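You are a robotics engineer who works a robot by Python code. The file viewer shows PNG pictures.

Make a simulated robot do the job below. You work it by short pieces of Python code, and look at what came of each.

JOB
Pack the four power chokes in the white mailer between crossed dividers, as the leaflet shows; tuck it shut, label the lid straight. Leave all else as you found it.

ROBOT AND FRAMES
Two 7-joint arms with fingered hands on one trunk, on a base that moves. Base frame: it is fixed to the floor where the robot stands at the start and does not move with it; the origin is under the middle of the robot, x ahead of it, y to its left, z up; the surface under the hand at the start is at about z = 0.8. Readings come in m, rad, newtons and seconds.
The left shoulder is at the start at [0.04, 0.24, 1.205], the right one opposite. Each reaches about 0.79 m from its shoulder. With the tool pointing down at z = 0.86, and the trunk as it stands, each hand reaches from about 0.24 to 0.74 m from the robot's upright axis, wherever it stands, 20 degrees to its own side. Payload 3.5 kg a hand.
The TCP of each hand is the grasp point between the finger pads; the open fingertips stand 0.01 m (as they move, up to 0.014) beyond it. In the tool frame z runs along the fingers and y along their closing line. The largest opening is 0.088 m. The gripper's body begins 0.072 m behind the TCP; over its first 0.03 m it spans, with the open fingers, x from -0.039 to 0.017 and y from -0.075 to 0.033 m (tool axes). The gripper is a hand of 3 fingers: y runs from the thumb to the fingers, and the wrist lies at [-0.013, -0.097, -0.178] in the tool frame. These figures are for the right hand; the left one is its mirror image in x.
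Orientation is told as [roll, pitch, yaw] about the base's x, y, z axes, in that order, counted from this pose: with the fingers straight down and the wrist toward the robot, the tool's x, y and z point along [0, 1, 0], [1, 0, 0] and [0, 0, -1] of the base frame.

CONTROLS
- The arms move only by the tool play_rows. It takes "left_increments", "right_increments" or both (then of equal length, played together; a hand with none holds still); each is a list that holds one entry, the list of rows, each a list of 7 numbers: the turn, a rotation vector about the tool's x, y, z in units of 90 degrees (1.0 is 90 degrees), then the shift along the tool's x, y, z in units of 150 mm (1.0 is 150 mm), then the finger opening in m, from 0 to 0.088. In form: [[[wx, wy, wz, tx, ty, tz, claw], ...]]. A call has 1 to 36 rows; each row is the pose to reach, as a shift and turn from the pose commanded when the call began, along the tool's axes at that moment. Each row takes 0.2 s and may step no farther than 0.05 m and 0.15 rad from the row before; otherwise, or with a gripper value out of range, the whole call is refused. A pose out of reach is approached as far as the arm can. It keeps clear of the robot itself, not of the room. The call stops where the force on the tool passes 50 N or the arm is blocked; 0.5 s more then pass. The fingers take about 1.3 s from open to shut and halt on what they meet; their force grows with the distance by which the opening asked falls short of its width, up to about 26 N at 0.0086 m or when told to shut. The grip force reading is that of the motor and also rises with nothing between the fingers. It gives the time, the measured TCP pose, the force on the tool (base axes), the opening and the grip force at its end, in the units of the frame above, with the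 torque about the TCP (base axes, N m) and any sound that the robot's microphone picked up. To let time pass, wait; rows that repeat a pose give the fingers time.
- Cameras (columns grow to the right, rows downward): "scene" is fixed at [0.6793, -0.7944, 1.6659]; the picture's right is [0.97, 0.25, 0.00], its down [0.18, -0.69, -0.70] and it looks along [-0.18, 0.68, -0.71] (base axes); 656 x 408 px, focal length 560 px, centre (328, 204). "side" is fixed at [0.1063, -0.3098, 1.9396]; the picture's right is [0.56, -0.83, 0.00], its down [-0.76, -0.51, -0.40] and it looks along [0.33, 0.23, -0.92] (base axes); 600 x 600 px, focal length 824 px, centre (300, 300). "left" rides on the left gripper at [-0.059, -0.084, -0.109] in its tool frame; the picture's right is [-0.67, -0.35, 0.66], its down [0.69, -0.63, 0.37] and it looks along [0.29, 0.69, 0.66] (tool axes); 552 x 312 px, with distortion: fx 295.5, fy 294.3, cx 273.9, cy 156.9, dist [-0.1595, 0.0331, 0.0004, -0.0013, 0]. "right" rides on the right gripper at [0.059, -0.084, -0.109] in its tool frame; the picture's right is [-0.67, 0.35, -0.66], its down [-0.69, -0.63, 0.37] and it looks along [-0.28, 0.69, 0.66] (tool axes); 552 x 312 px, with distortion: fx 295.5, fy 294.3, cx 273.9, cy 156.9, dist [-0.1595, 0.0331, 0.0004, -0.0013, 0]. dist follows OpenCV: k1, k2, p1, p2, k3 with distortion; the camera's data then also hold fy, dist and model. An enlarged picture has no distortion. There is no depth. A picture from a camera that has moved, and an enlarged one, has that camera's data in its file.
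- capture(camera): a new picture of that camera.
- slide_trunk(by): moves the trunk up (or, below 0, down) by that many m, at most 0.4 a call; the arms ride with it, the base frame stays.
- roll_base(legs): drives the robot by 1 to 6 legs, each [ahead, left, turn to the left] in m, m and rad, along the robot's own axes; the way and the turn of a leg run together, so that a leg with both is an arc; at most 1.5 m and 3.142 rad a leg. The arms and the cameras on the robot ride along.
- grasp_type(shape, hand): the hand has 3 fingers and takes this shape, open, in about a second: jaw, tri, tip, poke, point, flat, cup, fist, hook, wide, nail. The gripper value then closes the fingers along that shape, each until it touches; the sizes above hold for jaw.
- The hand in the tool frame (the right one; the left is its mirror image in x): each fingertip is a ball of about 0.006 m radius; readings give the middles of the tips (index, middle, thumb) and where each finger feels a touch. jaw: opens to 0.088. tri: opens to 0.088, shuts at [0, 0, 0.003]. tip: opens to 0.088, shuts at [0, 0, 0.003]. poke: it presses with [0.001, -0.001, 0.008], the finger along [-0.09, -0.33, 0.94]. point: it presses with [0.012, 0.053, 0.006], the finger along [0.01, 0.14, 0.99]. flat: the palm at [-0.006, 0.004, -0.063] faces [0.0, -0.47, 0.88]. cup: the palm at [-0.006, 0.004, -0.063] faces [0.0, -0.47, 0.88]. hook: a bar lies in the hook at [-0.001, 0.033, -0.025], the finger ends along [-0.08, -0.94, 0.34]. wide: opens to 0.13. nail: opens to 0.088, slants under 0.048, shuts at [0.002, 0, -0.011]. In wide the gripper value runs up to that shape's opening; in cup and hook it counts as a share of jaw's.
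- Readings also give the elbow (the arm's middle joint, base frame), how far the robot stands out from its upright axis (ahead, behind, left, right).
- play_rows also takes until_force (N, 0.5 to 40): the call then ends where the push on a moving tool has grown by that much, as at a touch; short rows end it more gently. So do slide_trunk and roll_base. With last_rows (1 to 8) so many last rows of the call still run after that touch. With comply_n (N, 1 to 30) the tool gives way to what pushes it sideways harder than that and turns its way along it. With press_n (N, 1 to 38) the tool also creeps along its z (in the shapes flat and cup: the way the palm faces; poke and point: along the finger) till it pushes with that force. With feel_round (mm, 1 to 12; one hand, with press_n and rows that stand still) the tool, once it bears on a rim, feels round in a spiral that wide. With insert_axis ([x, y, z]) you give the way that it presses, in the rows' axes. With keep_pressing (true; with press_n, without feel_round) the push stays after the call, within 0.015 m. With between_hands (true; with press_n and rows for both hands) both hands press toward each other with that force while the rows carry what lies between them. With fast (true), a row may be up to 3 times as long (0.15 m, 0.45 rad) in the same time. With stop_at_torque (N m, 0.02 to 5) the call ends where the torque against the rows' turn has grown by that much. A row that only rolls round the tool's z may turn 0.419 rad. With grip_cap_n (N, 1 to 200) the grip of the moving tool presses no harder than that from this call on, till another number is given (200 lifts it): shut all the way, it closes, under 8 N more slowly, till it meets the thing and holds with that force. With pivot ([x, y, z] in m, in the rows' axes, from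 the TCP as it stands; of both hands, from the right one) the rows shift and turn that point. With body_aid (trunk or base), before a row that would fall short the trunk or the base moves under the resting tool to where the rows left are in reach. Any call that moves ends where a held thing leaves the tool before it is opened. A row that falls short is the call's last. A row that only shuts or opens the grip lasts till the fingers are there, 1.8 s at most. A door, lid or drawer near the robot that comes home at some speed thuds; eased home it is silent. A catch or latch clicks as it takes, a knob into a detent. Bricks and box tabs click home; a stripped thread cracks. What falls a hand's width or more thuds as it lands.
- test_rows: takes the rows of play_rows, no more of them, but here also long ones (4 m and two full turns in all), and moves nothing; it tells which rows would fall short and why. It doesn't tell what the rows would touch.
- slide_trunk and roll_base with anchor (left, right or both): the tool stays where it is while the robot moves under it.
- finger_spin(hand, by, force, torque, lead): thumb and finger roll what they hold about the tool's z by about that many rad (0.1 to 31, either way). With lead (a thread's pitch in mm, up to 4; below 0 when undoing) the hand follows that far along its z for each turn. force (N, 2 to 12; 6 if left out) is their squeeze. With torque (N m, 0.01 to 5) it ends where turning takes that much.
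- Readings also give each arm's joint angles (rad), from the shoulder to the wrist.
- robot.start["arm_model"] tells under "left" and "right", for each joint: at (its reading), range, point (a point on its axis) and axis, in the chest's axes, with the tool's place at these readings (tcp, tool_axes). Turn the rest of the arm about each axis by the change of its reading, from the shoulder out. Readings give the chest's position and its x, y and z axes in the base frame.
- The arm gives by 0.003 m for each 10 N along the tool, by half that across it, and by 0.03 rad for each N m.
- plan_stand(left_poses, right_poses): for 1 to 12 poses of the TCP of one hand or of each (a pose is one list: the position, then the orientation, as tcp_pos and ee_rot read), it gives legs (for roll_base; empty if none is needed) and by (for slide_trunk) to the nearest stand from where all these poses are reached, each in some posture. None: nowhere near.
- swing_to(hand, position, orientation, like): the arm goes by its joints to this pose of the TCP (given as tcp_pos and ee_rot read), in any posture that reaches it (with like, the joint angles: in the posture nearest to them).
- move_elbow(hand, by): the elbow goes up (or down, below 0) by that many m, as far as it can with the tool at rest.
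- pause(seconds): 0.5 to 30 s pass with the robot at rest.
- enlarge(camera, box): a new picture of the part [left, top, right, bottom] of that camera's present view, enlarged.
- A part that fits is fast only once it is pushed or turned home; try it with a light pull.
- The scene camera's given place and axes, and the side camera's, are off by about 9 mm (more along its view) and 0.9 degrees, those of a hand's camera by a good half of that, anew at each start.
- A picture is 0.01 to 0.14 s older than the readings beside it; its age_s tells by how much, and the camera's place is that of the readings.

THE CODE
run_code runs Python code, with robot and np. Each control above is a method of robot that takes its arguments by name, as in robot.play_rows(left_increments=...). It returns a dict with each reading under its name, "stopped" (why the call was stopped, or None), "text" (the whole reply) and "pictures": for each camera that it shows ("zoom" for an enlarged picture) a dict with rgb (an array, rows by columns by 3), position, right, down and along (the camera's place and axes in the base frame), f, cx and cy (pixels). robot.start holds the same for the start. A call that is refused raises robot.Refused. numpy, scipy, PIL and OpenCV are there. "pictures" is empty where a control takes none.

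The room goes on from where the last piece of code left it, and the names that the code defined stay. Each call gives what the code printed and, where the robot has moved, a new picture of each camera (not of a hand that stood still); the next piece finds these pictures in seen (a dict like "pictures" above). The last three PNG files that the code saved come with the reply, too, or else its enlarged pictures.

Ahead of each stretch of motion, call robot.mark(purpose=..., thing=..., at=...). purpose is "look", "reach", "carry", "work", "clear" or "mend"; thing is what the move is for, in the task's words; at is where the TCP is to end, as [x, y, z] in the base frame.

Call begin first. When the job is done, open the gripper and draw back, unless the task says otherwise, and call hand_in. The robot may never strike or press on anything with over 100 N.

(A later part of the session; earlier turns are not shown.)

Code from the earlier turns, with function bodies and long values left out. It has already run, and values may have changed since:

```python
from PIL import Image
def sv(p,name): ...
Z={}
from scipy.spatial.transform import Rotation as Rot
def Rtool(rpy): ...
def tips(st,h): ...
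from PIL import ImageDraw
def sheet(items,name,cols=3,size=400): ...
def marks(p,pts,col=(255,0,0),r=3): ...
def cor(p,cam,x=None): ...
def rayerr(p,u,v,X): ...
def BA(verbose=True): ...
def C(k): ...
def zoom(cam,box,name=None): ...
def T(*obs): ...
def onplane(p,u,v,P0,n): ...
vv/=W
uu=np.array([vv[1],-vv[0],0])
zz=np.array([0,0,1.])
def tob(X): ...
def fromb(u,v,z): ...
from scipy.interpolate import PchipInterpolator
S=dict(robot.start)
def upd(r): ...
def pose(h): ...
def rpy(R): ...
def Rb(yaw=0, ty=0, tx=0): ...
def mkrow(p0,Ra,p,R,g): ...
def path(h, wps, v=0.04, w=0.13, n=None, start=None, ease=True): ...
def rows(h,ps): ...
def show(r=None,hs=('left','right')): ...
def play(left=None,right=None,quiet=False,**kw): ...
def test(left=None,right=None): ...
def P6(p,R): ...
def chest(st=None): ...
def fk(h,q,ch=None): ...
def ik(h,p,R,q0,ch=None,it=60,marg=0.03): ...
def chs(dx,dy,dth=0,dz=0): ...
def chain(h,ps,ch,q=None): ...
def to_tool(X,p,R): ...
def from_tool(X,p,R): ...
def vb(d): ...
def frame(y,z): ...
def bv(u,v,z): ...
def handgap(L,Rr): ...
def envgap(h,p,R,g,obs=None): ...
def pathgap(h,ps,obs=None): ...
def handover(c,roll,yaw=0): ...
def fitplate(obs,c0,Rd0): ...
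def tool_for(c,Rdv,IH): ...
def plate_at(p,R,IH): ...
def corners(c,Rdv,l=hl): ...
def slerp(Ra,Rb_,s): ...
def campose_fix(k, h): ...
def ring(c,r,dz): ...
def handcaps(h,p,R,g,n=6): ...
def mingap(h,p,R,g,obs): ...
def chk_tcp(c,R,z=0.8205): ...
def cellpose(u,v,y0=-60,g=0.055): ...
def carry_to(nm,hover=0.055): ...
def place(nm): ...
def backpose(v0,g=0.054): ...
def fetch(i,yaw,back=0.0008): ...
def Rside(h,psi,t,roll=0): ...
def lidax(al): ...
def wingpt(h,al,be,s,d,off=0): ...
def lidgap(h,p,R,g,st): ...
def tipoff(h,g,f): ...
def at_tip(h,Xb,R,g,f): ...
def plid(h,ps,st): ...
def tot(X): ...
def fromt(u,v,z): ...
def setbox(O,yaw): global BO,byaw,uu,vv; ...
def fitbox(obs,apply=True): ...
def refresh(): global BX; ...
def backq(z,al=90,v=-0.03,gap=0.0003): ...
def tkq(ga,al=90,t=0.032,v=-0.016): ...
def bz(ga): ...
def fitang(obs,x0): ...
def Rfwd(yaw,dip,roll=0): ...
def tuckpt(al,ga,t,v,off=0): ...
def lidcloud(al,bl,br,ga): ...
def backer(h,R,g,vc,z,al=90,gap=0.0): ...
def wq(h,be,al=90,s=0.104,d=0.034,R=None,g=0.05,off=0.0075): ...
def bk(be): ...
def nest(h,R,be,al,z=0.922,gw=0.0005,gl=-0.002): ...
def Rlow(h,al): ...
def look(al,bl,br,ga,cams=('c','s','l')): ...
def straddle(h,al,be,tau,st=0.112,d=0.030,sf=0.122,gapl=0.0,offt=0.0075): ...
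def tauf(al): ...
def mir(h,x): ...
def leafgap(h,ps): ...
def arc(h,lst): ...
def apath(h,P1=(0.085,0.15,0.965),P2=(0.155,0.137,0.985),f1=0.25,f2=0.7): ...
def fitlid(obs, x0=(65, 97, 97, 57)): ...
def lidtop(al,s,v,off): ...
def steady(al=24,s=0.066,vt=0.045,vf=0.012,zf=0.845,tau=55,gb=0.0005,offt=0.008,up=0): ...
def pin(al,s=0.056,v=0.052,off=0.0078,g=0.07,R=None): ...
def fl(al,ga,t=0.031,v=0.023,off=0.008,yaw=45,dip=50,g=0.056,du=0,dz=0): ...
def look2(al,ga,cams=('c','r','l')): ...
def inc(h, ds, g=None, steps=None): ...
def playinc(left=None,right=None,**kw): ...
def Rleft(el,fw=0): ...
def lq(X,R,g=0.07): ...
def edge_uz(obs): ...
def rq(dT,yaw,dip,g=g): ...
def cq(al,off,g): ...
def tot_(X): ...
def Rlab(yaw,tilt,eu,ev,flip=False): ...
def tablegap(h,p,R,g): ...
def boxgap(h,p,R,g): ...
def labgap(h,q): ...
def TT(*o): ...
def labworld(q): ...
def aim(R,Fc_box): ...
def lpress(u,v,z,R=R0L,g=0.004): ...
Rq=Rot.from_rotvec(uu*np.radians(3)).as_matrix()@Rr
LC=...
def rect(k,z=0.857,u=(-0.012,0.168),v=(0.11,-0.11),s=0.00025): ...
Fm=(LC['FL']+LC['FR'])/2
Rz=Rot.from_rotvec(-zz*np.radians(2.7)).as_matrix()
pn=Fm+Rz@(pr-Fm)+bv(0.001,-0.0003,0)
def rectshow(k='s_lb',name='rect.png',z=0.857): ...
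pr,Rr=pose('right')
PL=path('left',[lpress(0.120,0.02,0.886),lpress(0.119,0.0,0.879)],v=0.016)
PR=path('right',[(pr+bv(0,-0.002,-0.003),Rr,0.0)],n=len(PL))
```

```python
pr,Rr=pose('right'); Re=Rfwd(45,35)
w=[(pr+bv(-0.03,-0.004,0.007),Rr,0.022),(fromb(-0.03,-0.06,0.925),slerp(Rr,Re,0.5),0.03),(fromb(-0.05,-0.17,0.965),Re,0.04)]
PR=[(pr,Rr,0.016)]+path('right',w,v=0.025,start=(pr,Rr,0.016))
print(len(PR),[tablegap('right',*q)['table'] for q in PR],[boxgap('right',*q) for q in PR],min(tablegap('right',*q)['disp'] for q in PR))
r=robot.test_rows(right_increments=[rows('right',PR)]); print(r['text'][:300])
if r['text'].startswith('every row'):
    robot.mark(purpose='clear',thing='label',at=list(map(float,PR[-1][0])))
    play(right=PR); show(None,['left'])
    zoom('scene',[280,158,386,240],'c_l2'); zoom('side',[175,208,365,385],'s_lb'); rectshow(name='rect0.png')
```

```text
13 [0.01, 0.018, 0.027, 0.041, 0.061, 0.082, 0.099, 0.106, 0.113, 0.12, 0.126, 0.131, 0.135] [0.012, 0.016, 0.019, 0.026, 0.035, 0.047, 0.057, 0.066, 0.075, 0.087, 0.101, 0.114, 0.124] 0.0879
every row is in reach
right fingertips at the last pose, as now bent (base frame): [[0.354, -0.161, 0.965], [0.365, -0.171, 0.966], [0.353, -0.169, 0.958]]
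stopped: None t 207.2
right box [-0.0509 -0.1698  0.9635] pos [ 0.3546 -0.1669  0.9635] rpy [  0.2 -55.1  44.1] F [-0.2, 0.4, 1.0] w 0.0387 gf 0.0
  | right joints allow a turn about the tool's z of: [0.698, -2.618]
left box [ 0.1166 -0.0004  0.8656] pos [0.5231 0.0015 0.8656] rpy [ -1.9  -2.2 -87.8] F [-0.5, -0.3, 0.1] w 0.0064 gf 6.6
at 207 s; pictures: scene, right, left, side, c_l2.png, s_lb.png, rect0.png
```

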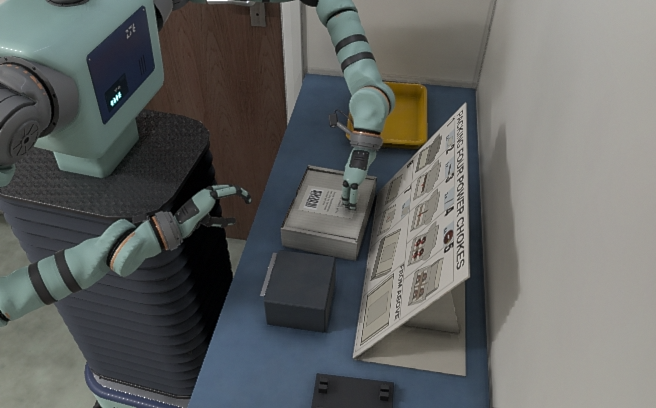

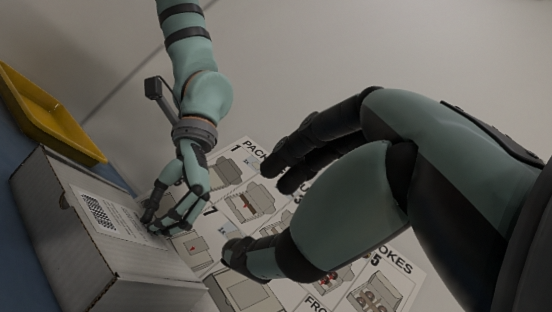

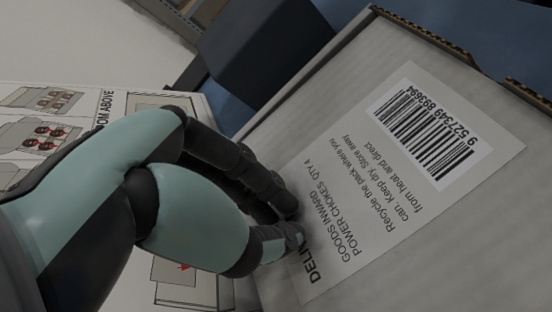

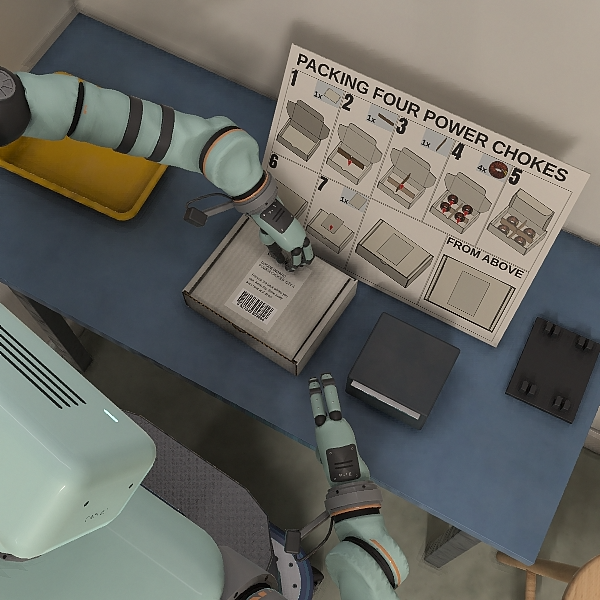

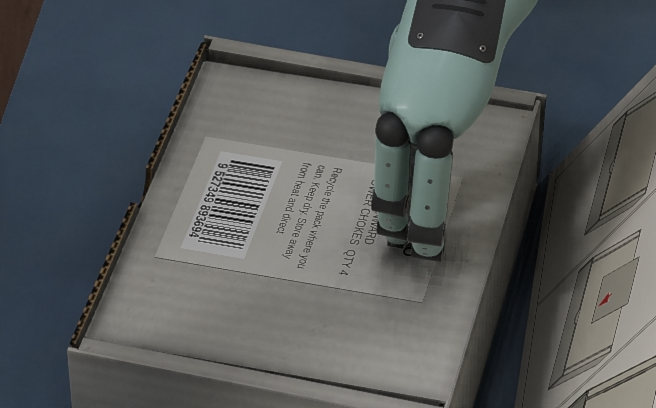

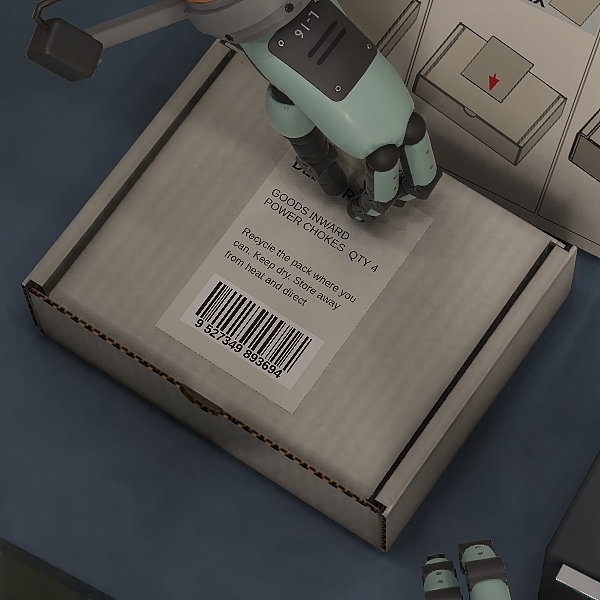

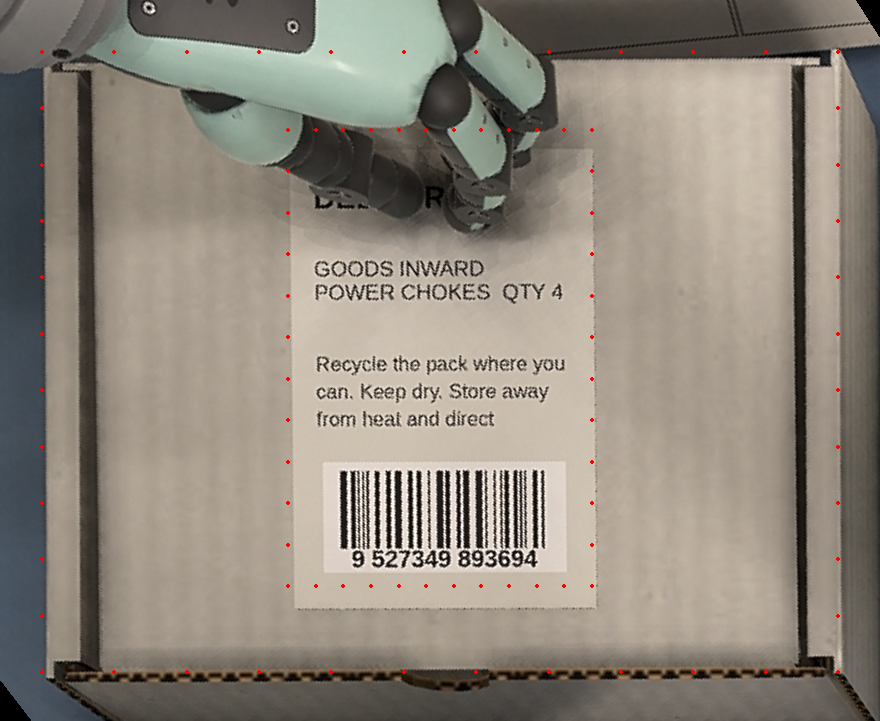

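```python
IL=inc('left',[(0,0,-0.0015),(0,0,-0.0015),(-0.006,0,-0.0017),(-0.081,0,-0.0043),(-0.086,0,-0.0045)],steps=[1,3,2,11,1])
robot.mark(purpose='work',thing='rub the label down',at=list(map(float,fromb(0.031,0.0,0.862))))
r=playinc(left=IL,press_n=6); print(tob(tips(S,'left')).round(4).tolist())
zoom('scene',[280,158,386,240],'c_l2'); zoom('side',[175,208,365,385],'s_lb'); rectshow(name='rect0.png')
```

```text
stopped: stopped in row 2 (left hand): the held thing left the tool; the commanded pose is now the measured one t 208.0
left box [ 0.1165 -0.0001  0.8658] pos [0.523  0.0018 0.8658] rpy [ -1.9  -2.2 -87.8] F [-0.1, -0.4, -0.2] w 0.0043 gf 7.9
right box [-0.0508 -0.1698  0.9635] pos [ 0.3547 -0.1669  0.9635] rpy [  0.2 -55.1  44.1] F [-0.7, -0.1, -0.3] w 0.0387 gf 0.0
  | left joints allow a turn about the tool's z of: [6.283, -0.349]
  | stopped in row 2 (left hand): the held thing left the tool; the commanded pose is now the measured one
[[0.1128, -0.004, 0.8633], [0.1257, -0.0055, 0.8634], [0.1157, 0.0027, 0.8655]]
at 208 s; pictures: scene, side, c_l2.png, s_lb.png, rect0.png
```

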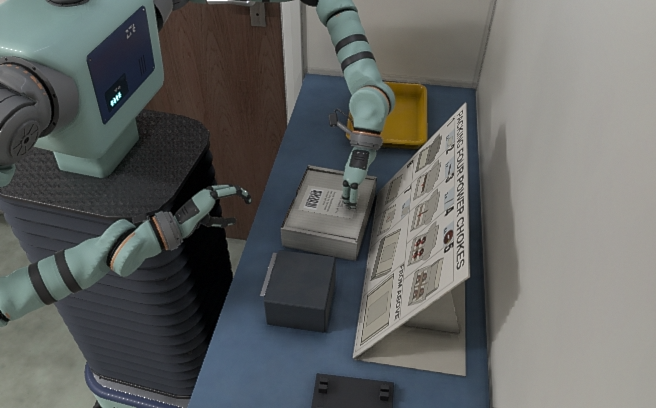

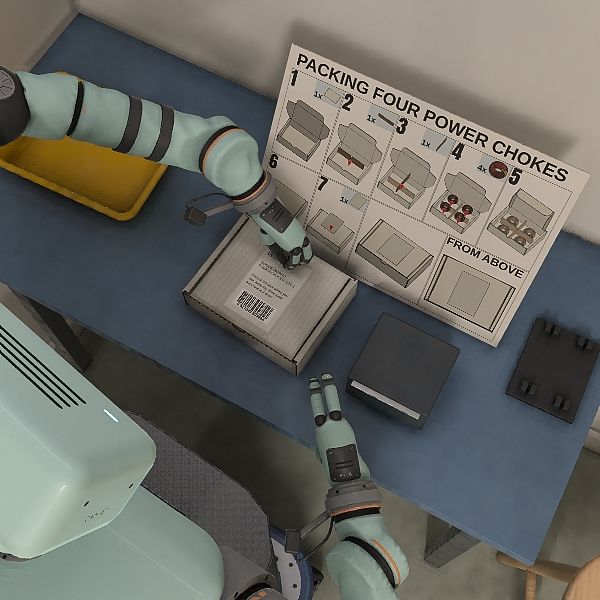

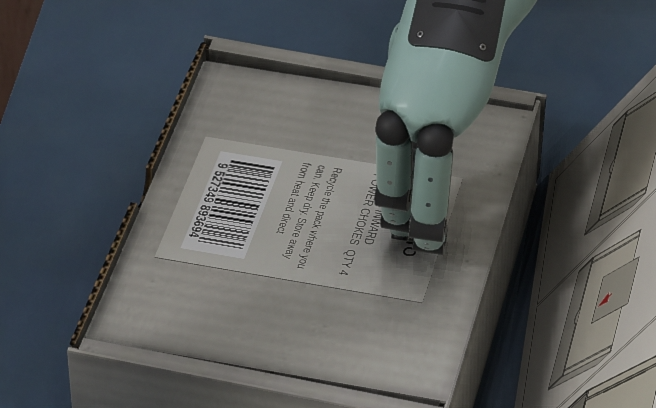

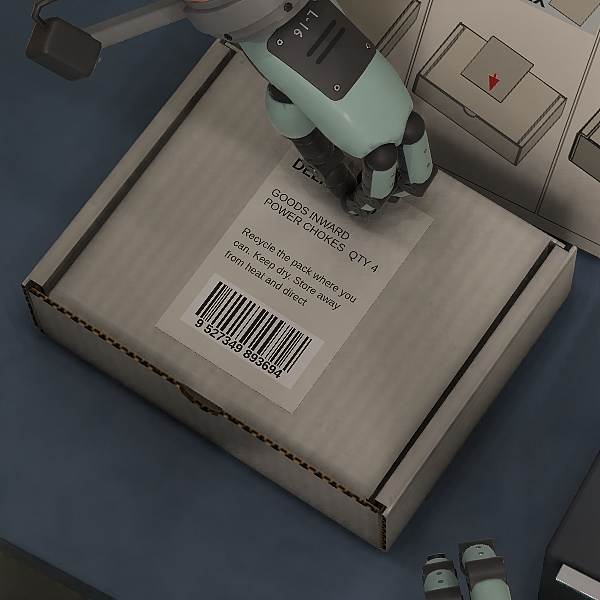

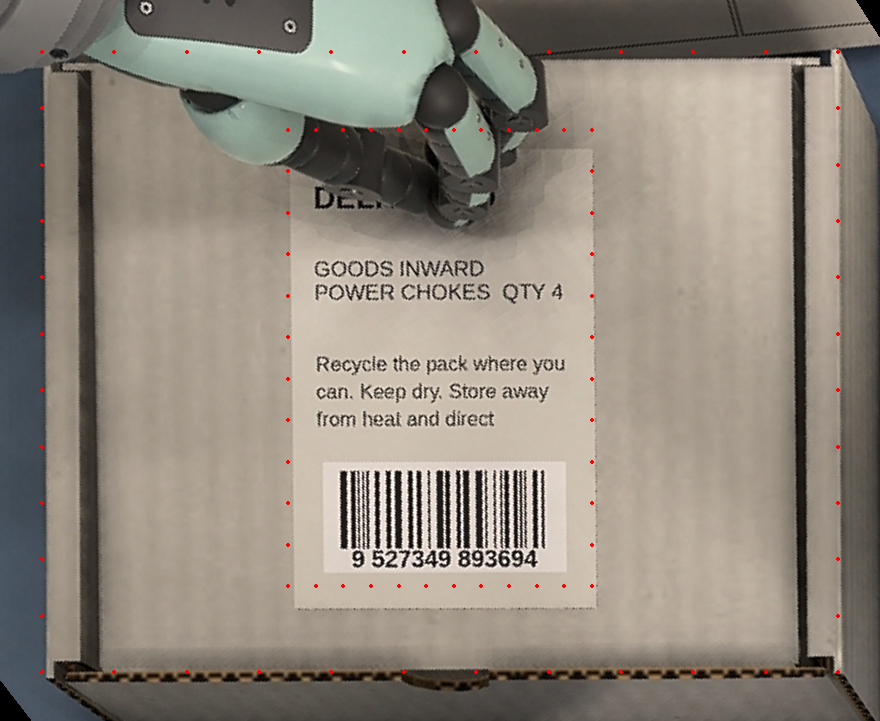

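```python
IL=inc('left',[(0,0,-0.002),(0,0,-0.002),(-0.006,0,-0.0022),(-0.081,0,-0.0048),(-0.086,0,-0.005)],g=0.0,steps=[1,4,2,11,1])
robot.mark(purpose='work',thing='rub the label down',at=list(map(float,fromb(0.031,0.0,0.861))))
r=playinc(left=IL,press_n=6); print(tob(tips(S,'left')).round(4).tolist())
zoom('scene',[280,158,386,240],'c_l2'); zoom('side',[175,208,365,385],'s_lb'); rectshow(name='rect0.png')
```

```text
stopped: None t 212.3
left box [0.034  0.0005 0.8641] pos [0.4405 0.0029 0.8641] rpy [ -1.8  -2.3 -87.7] F [2.2, 0.1, 5.3] w 0.0001 gf 10.0
right box [-0.051  -0.17    0.9635] pos [ 0.3545 -0.1671  0.9635] rpy [  0.2 -55.1  44.1] F [0.2, 0.7, 0.6] w 0.0387 gf 0.0
  | left joints allow a turn about the tool's z of: [4.712, 0.0]
[[0.0291, -0.0034, 0.8602], [0.0431, -0.001, 0.8612], [0.0349, 0.0026, 0.8618]]
at 212 s; pictures: scene, left, side, c_l2.png, s_lb.png, rect0.png
```

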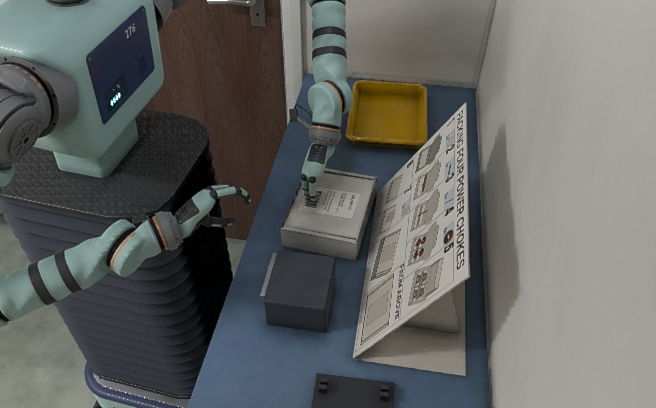

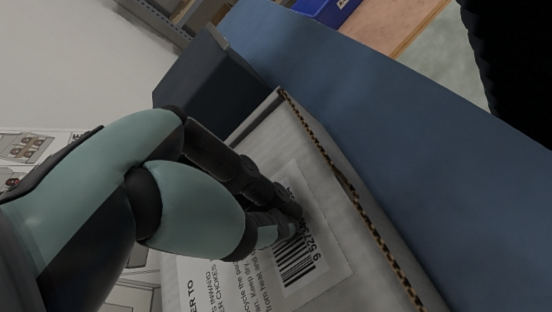

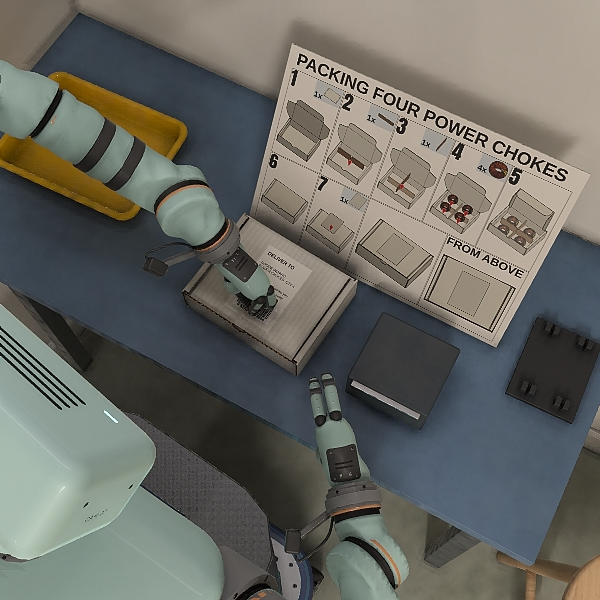

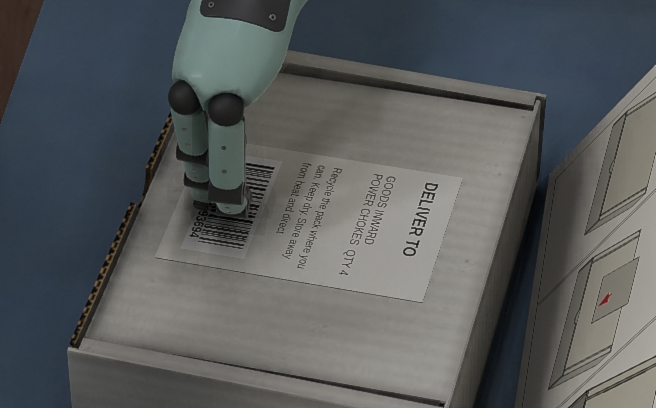

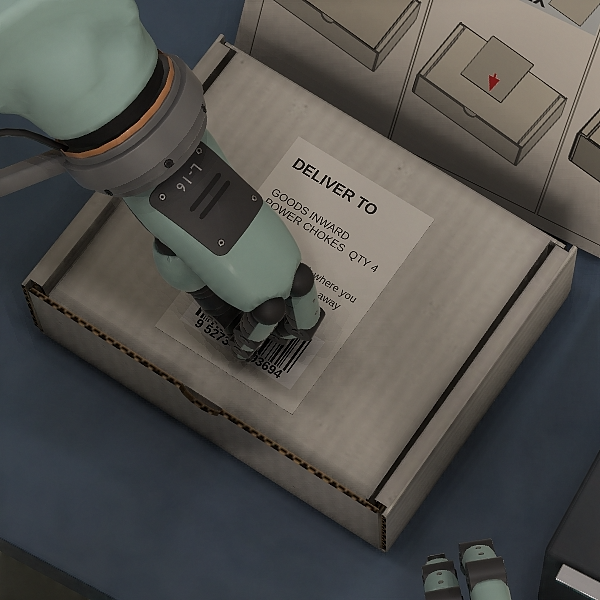

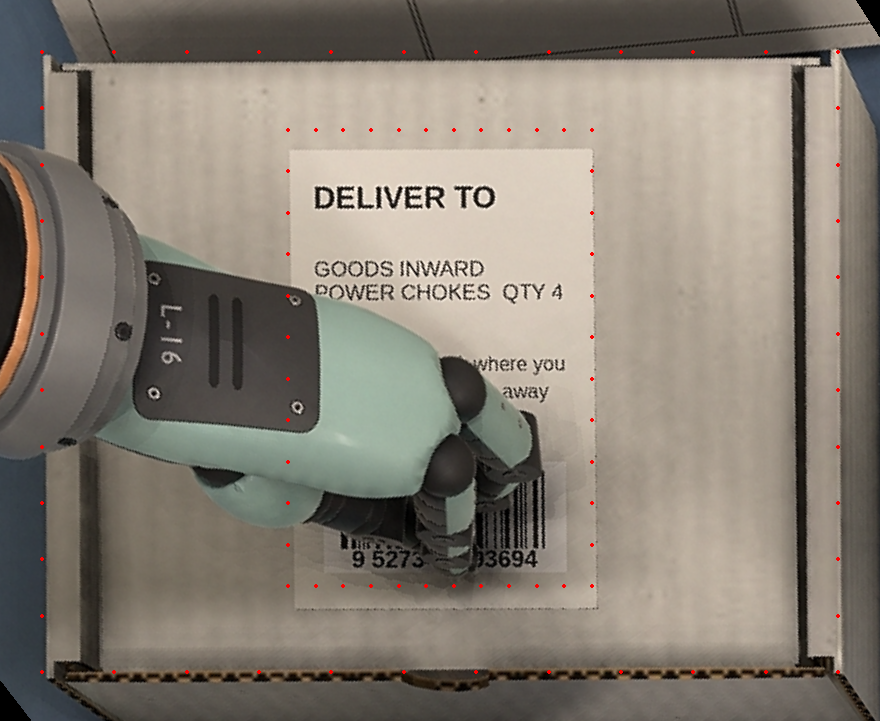

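```python
pl=tob(pose('left')[0])
way=np.array([(pl[0],pl[1]),(0.031,-0.017),(0.042,-0.027),(0.075,-0.027),(0.106,-0.027),(0.116,-0.016),(0.116,0.015),(0.106,0.026),(0.075,0.026),(0.031,0.026)])
sarc=np.r_[0,np.cumsum(np.linalg.norm(np.diff(way,axis=0),axis=1))]; f=PchipInterpolator(sarc,way); N=24
s=np.arange(1,N+1)/N; s=0.7*s+0.3*(3*s*s-2*s**3); Y=f(s*sarc[-1])
ds=[(y[0]-pl[0],y[1]-pl[1],(y[0]-pl[0])*0.025) for y in Y]
IL=inc('left',ds,g=0.0,steps=[1]*N)
r=robot.test_rows(left_increments=[[list(map(float,x)) for x in IL]]); print(sarc[-1],r['text'][:200])
if r['text'].startswith('every row'):
    robot.mark(purpose='work',thing='rub the label edges down',at=list(map(float,fromb(0.031,0.026,0.863))))
    r=playinc(left=IL,press_n=5); print(tob(tips(S,'left')).round(4).tolist())
    zoom('scene',[280,158,386,240],'c_l2'); zoom('side',[175,208,365,385],'s_lb'); rectshow(name='rect0.png')
```

```text
0.2323789186890572 every row is in reach
left fingertips at the last pose, as now bent (base frame): [[0.431, 0.026, 0.857], [0.445, 0.028, 0.857], [0.437, 0.031, 0.858]]
stopped: None t 217.6
left box [0.0304 0.0258 0.8639] pos [0.437  0.0282 0.8639] rpy [ -1.8  -2.3 -87.7] F [1.2, 0.0, 3.5] w 0.0001 gf 9.9
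right box [-0.0509 -0.1698  0.9635] pos [ 0.3546 -0.1669  0.9635] rpy [  0.2 -55.1  44.1] F [-0.2, -0.4, 0.3] w 0.0387 gf 0.0
  | left joints allow a turn about the tool's z of: [4.538, 0.0]
[[0.0253, 0.0253, 0.8613], [0.0395, 0.0247, 0.8605], [0.0326, 0.0282, 0.8619]]
at 218 s; pictures: scene, left, side, c_l2.png, s_lb.png, rect0.png
```

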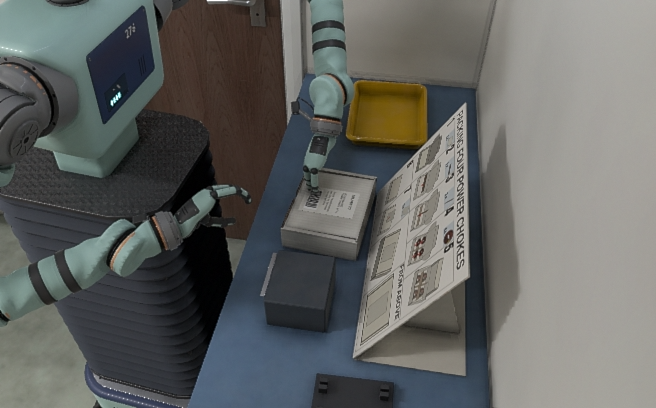

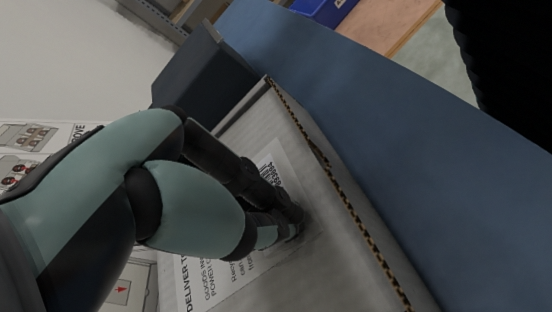

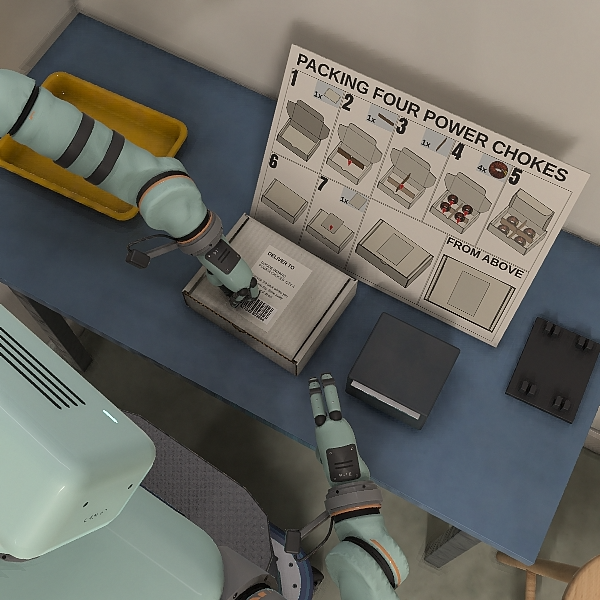

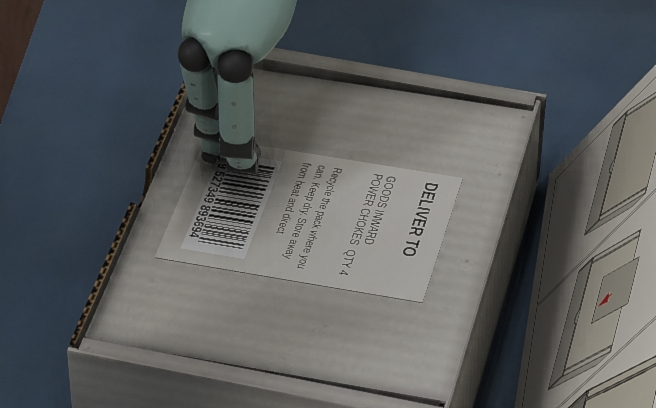

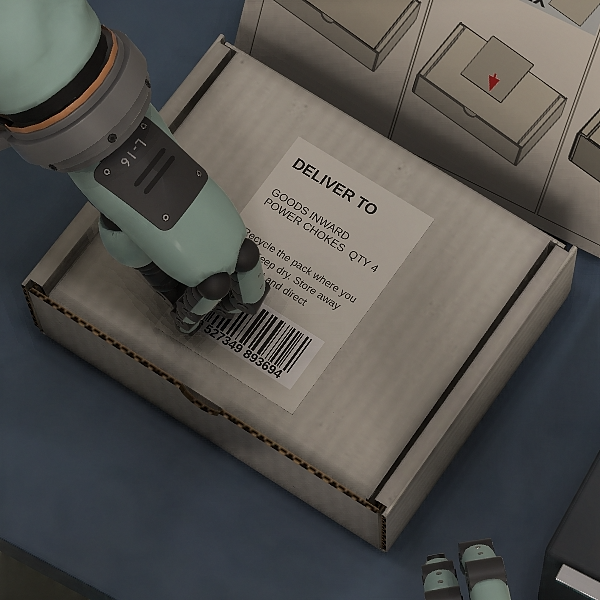

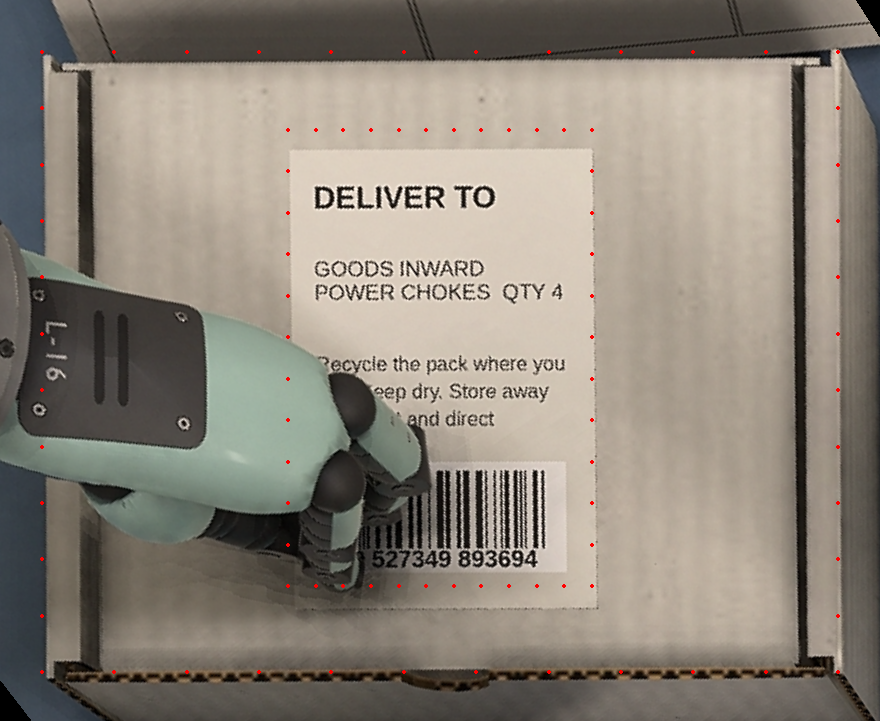

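```python
pl,Rl=pose('left'); Rle=Rot.from_rotvec(zz*np.radians(20)).as_matrix()@Rleft(12)
PL=path('left',[(pl+bv(0,0.004,0.025),Rl,0.008),(fromb(0.015,0.08,0.945),slerp(Rl,Rle,0.6),0.035),(fromb(0.0,0.16,0.98),Rle,0.05)],v=0.028)
r=robot.test_rows(left_increments=[rows('left',PL)]); print(len(PL),r['text'][:200])
if r['text'].startswith('every row'):
    robot.mark(purpose='clear',thing='mailer',at=list(map(float,PL[-1][0])))
    play(left=PL)
    zoom('scene',[260,150,400,275],'c_l2'); zoom('side',[175,208,365,385],'s_lb'); rectshow(name='rect0.png')
    ims=[]
    for c in('side','scene'):
        a=np.asarray(robot.start['pictures'][c]['rgb']).astype(float); b=np.asarray(robot.capture(camera=c)['pictures'][c]['rgb']).astype(float)
        ga,gb=a.mean(2),b.mean(2); gb*=np.median(ga)/np.median(gb)
        ims.append(np.clip(np.stack([ga,gb,gb],-1)*1.2,0,255).astype('uint8'))
    W=np.zeros((600,1256,3),'uint8'); W[:,:600]=ims[0]; W[:408,600:]=ims[1]; Image.fromarray(W).save('cmp.png')
    sv(Z['c_l2'],'c_l2.png')
```

```text
9 every row is in reach
left fingertips at the last pose, as now bent (base frame): [[0.402, 0.161, 0.975], [0.416, 0.165, 0.974], [0.408, 0.167, 0.975]]
stopped: None t 219.9
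left box [-0.0036  0.1607  0.9776] pos [0.4038 0.1633 0.9776] rpy [ -2.1 -12.  -69. ] F [0.0, -0.9, 0.5] w 0.0451 gf 0.1
  | left joints allow a turn about the tool's z of: [4.189, -0.175]
at 220 s; pictures: scene, left, side, rect0.png, cmp.png, c_l2.png
```

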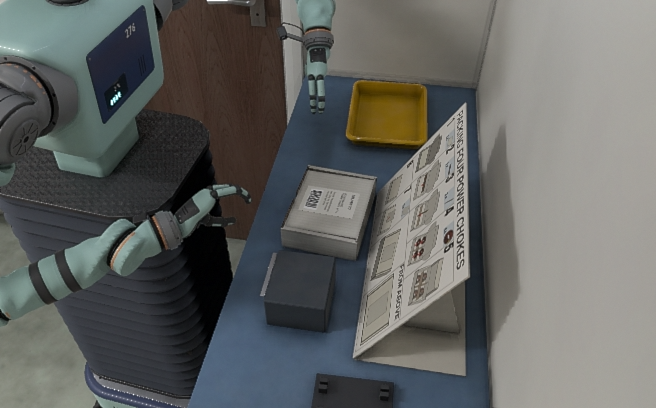

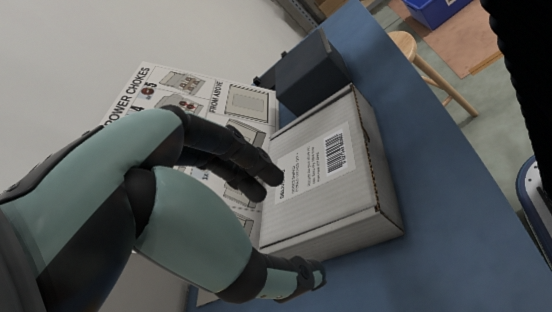

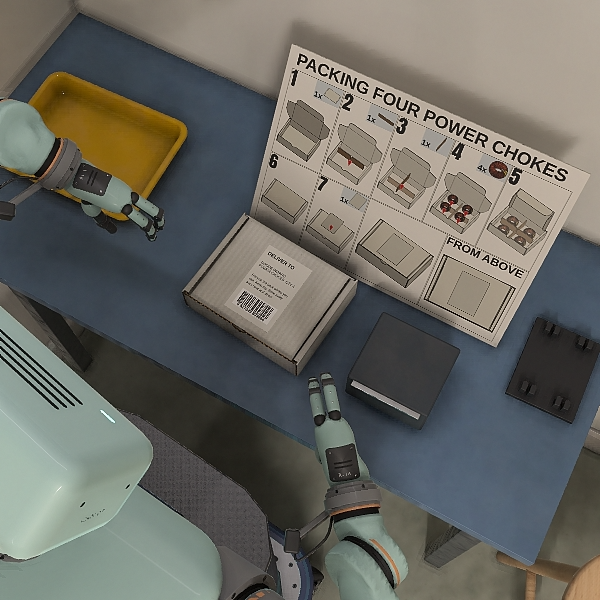

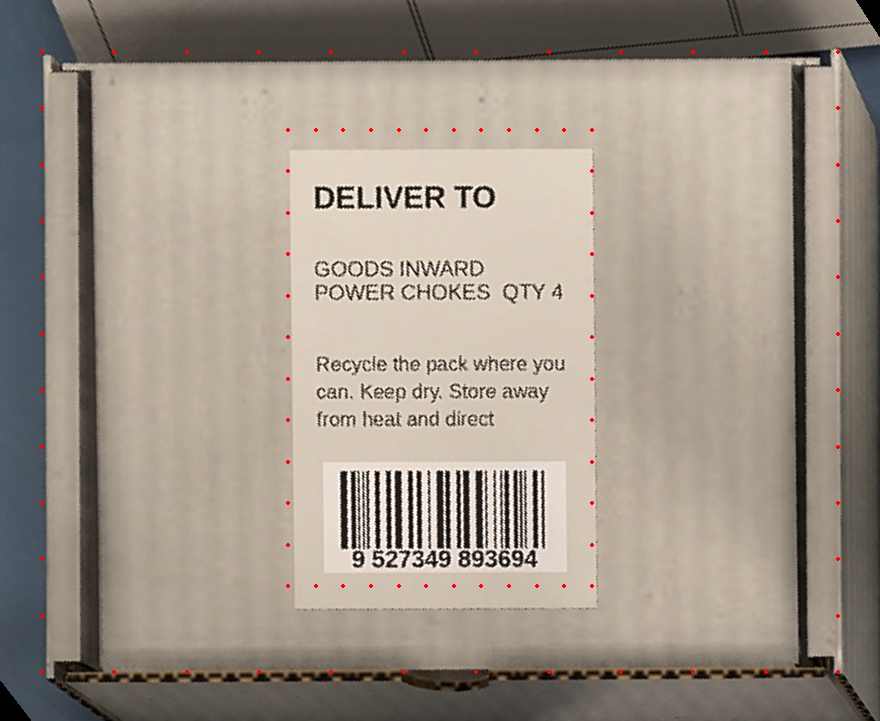

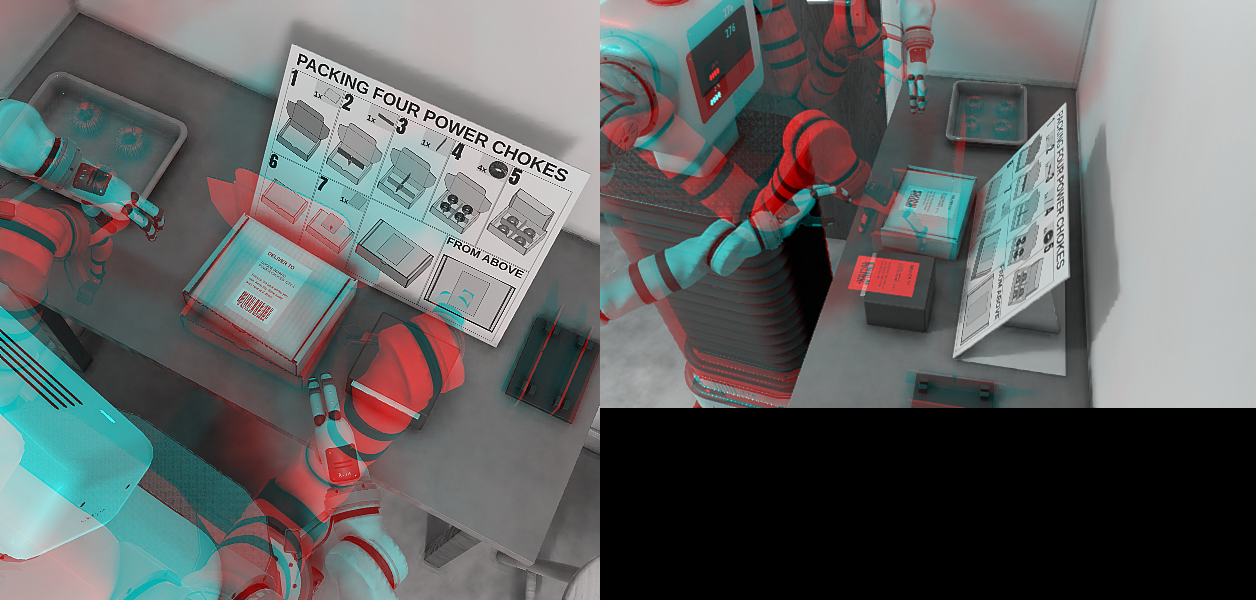

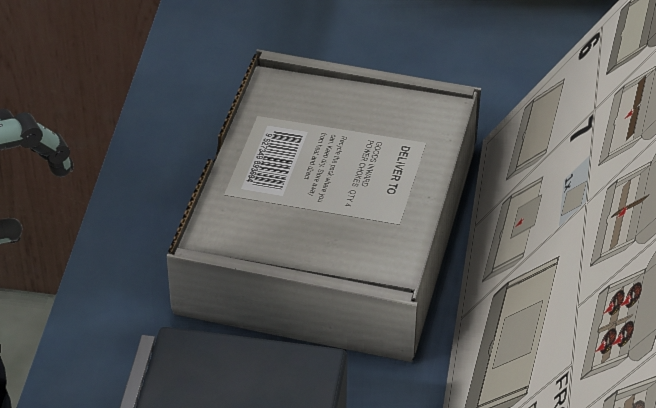

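Request:
hand_in()

```text
Handed in.
```

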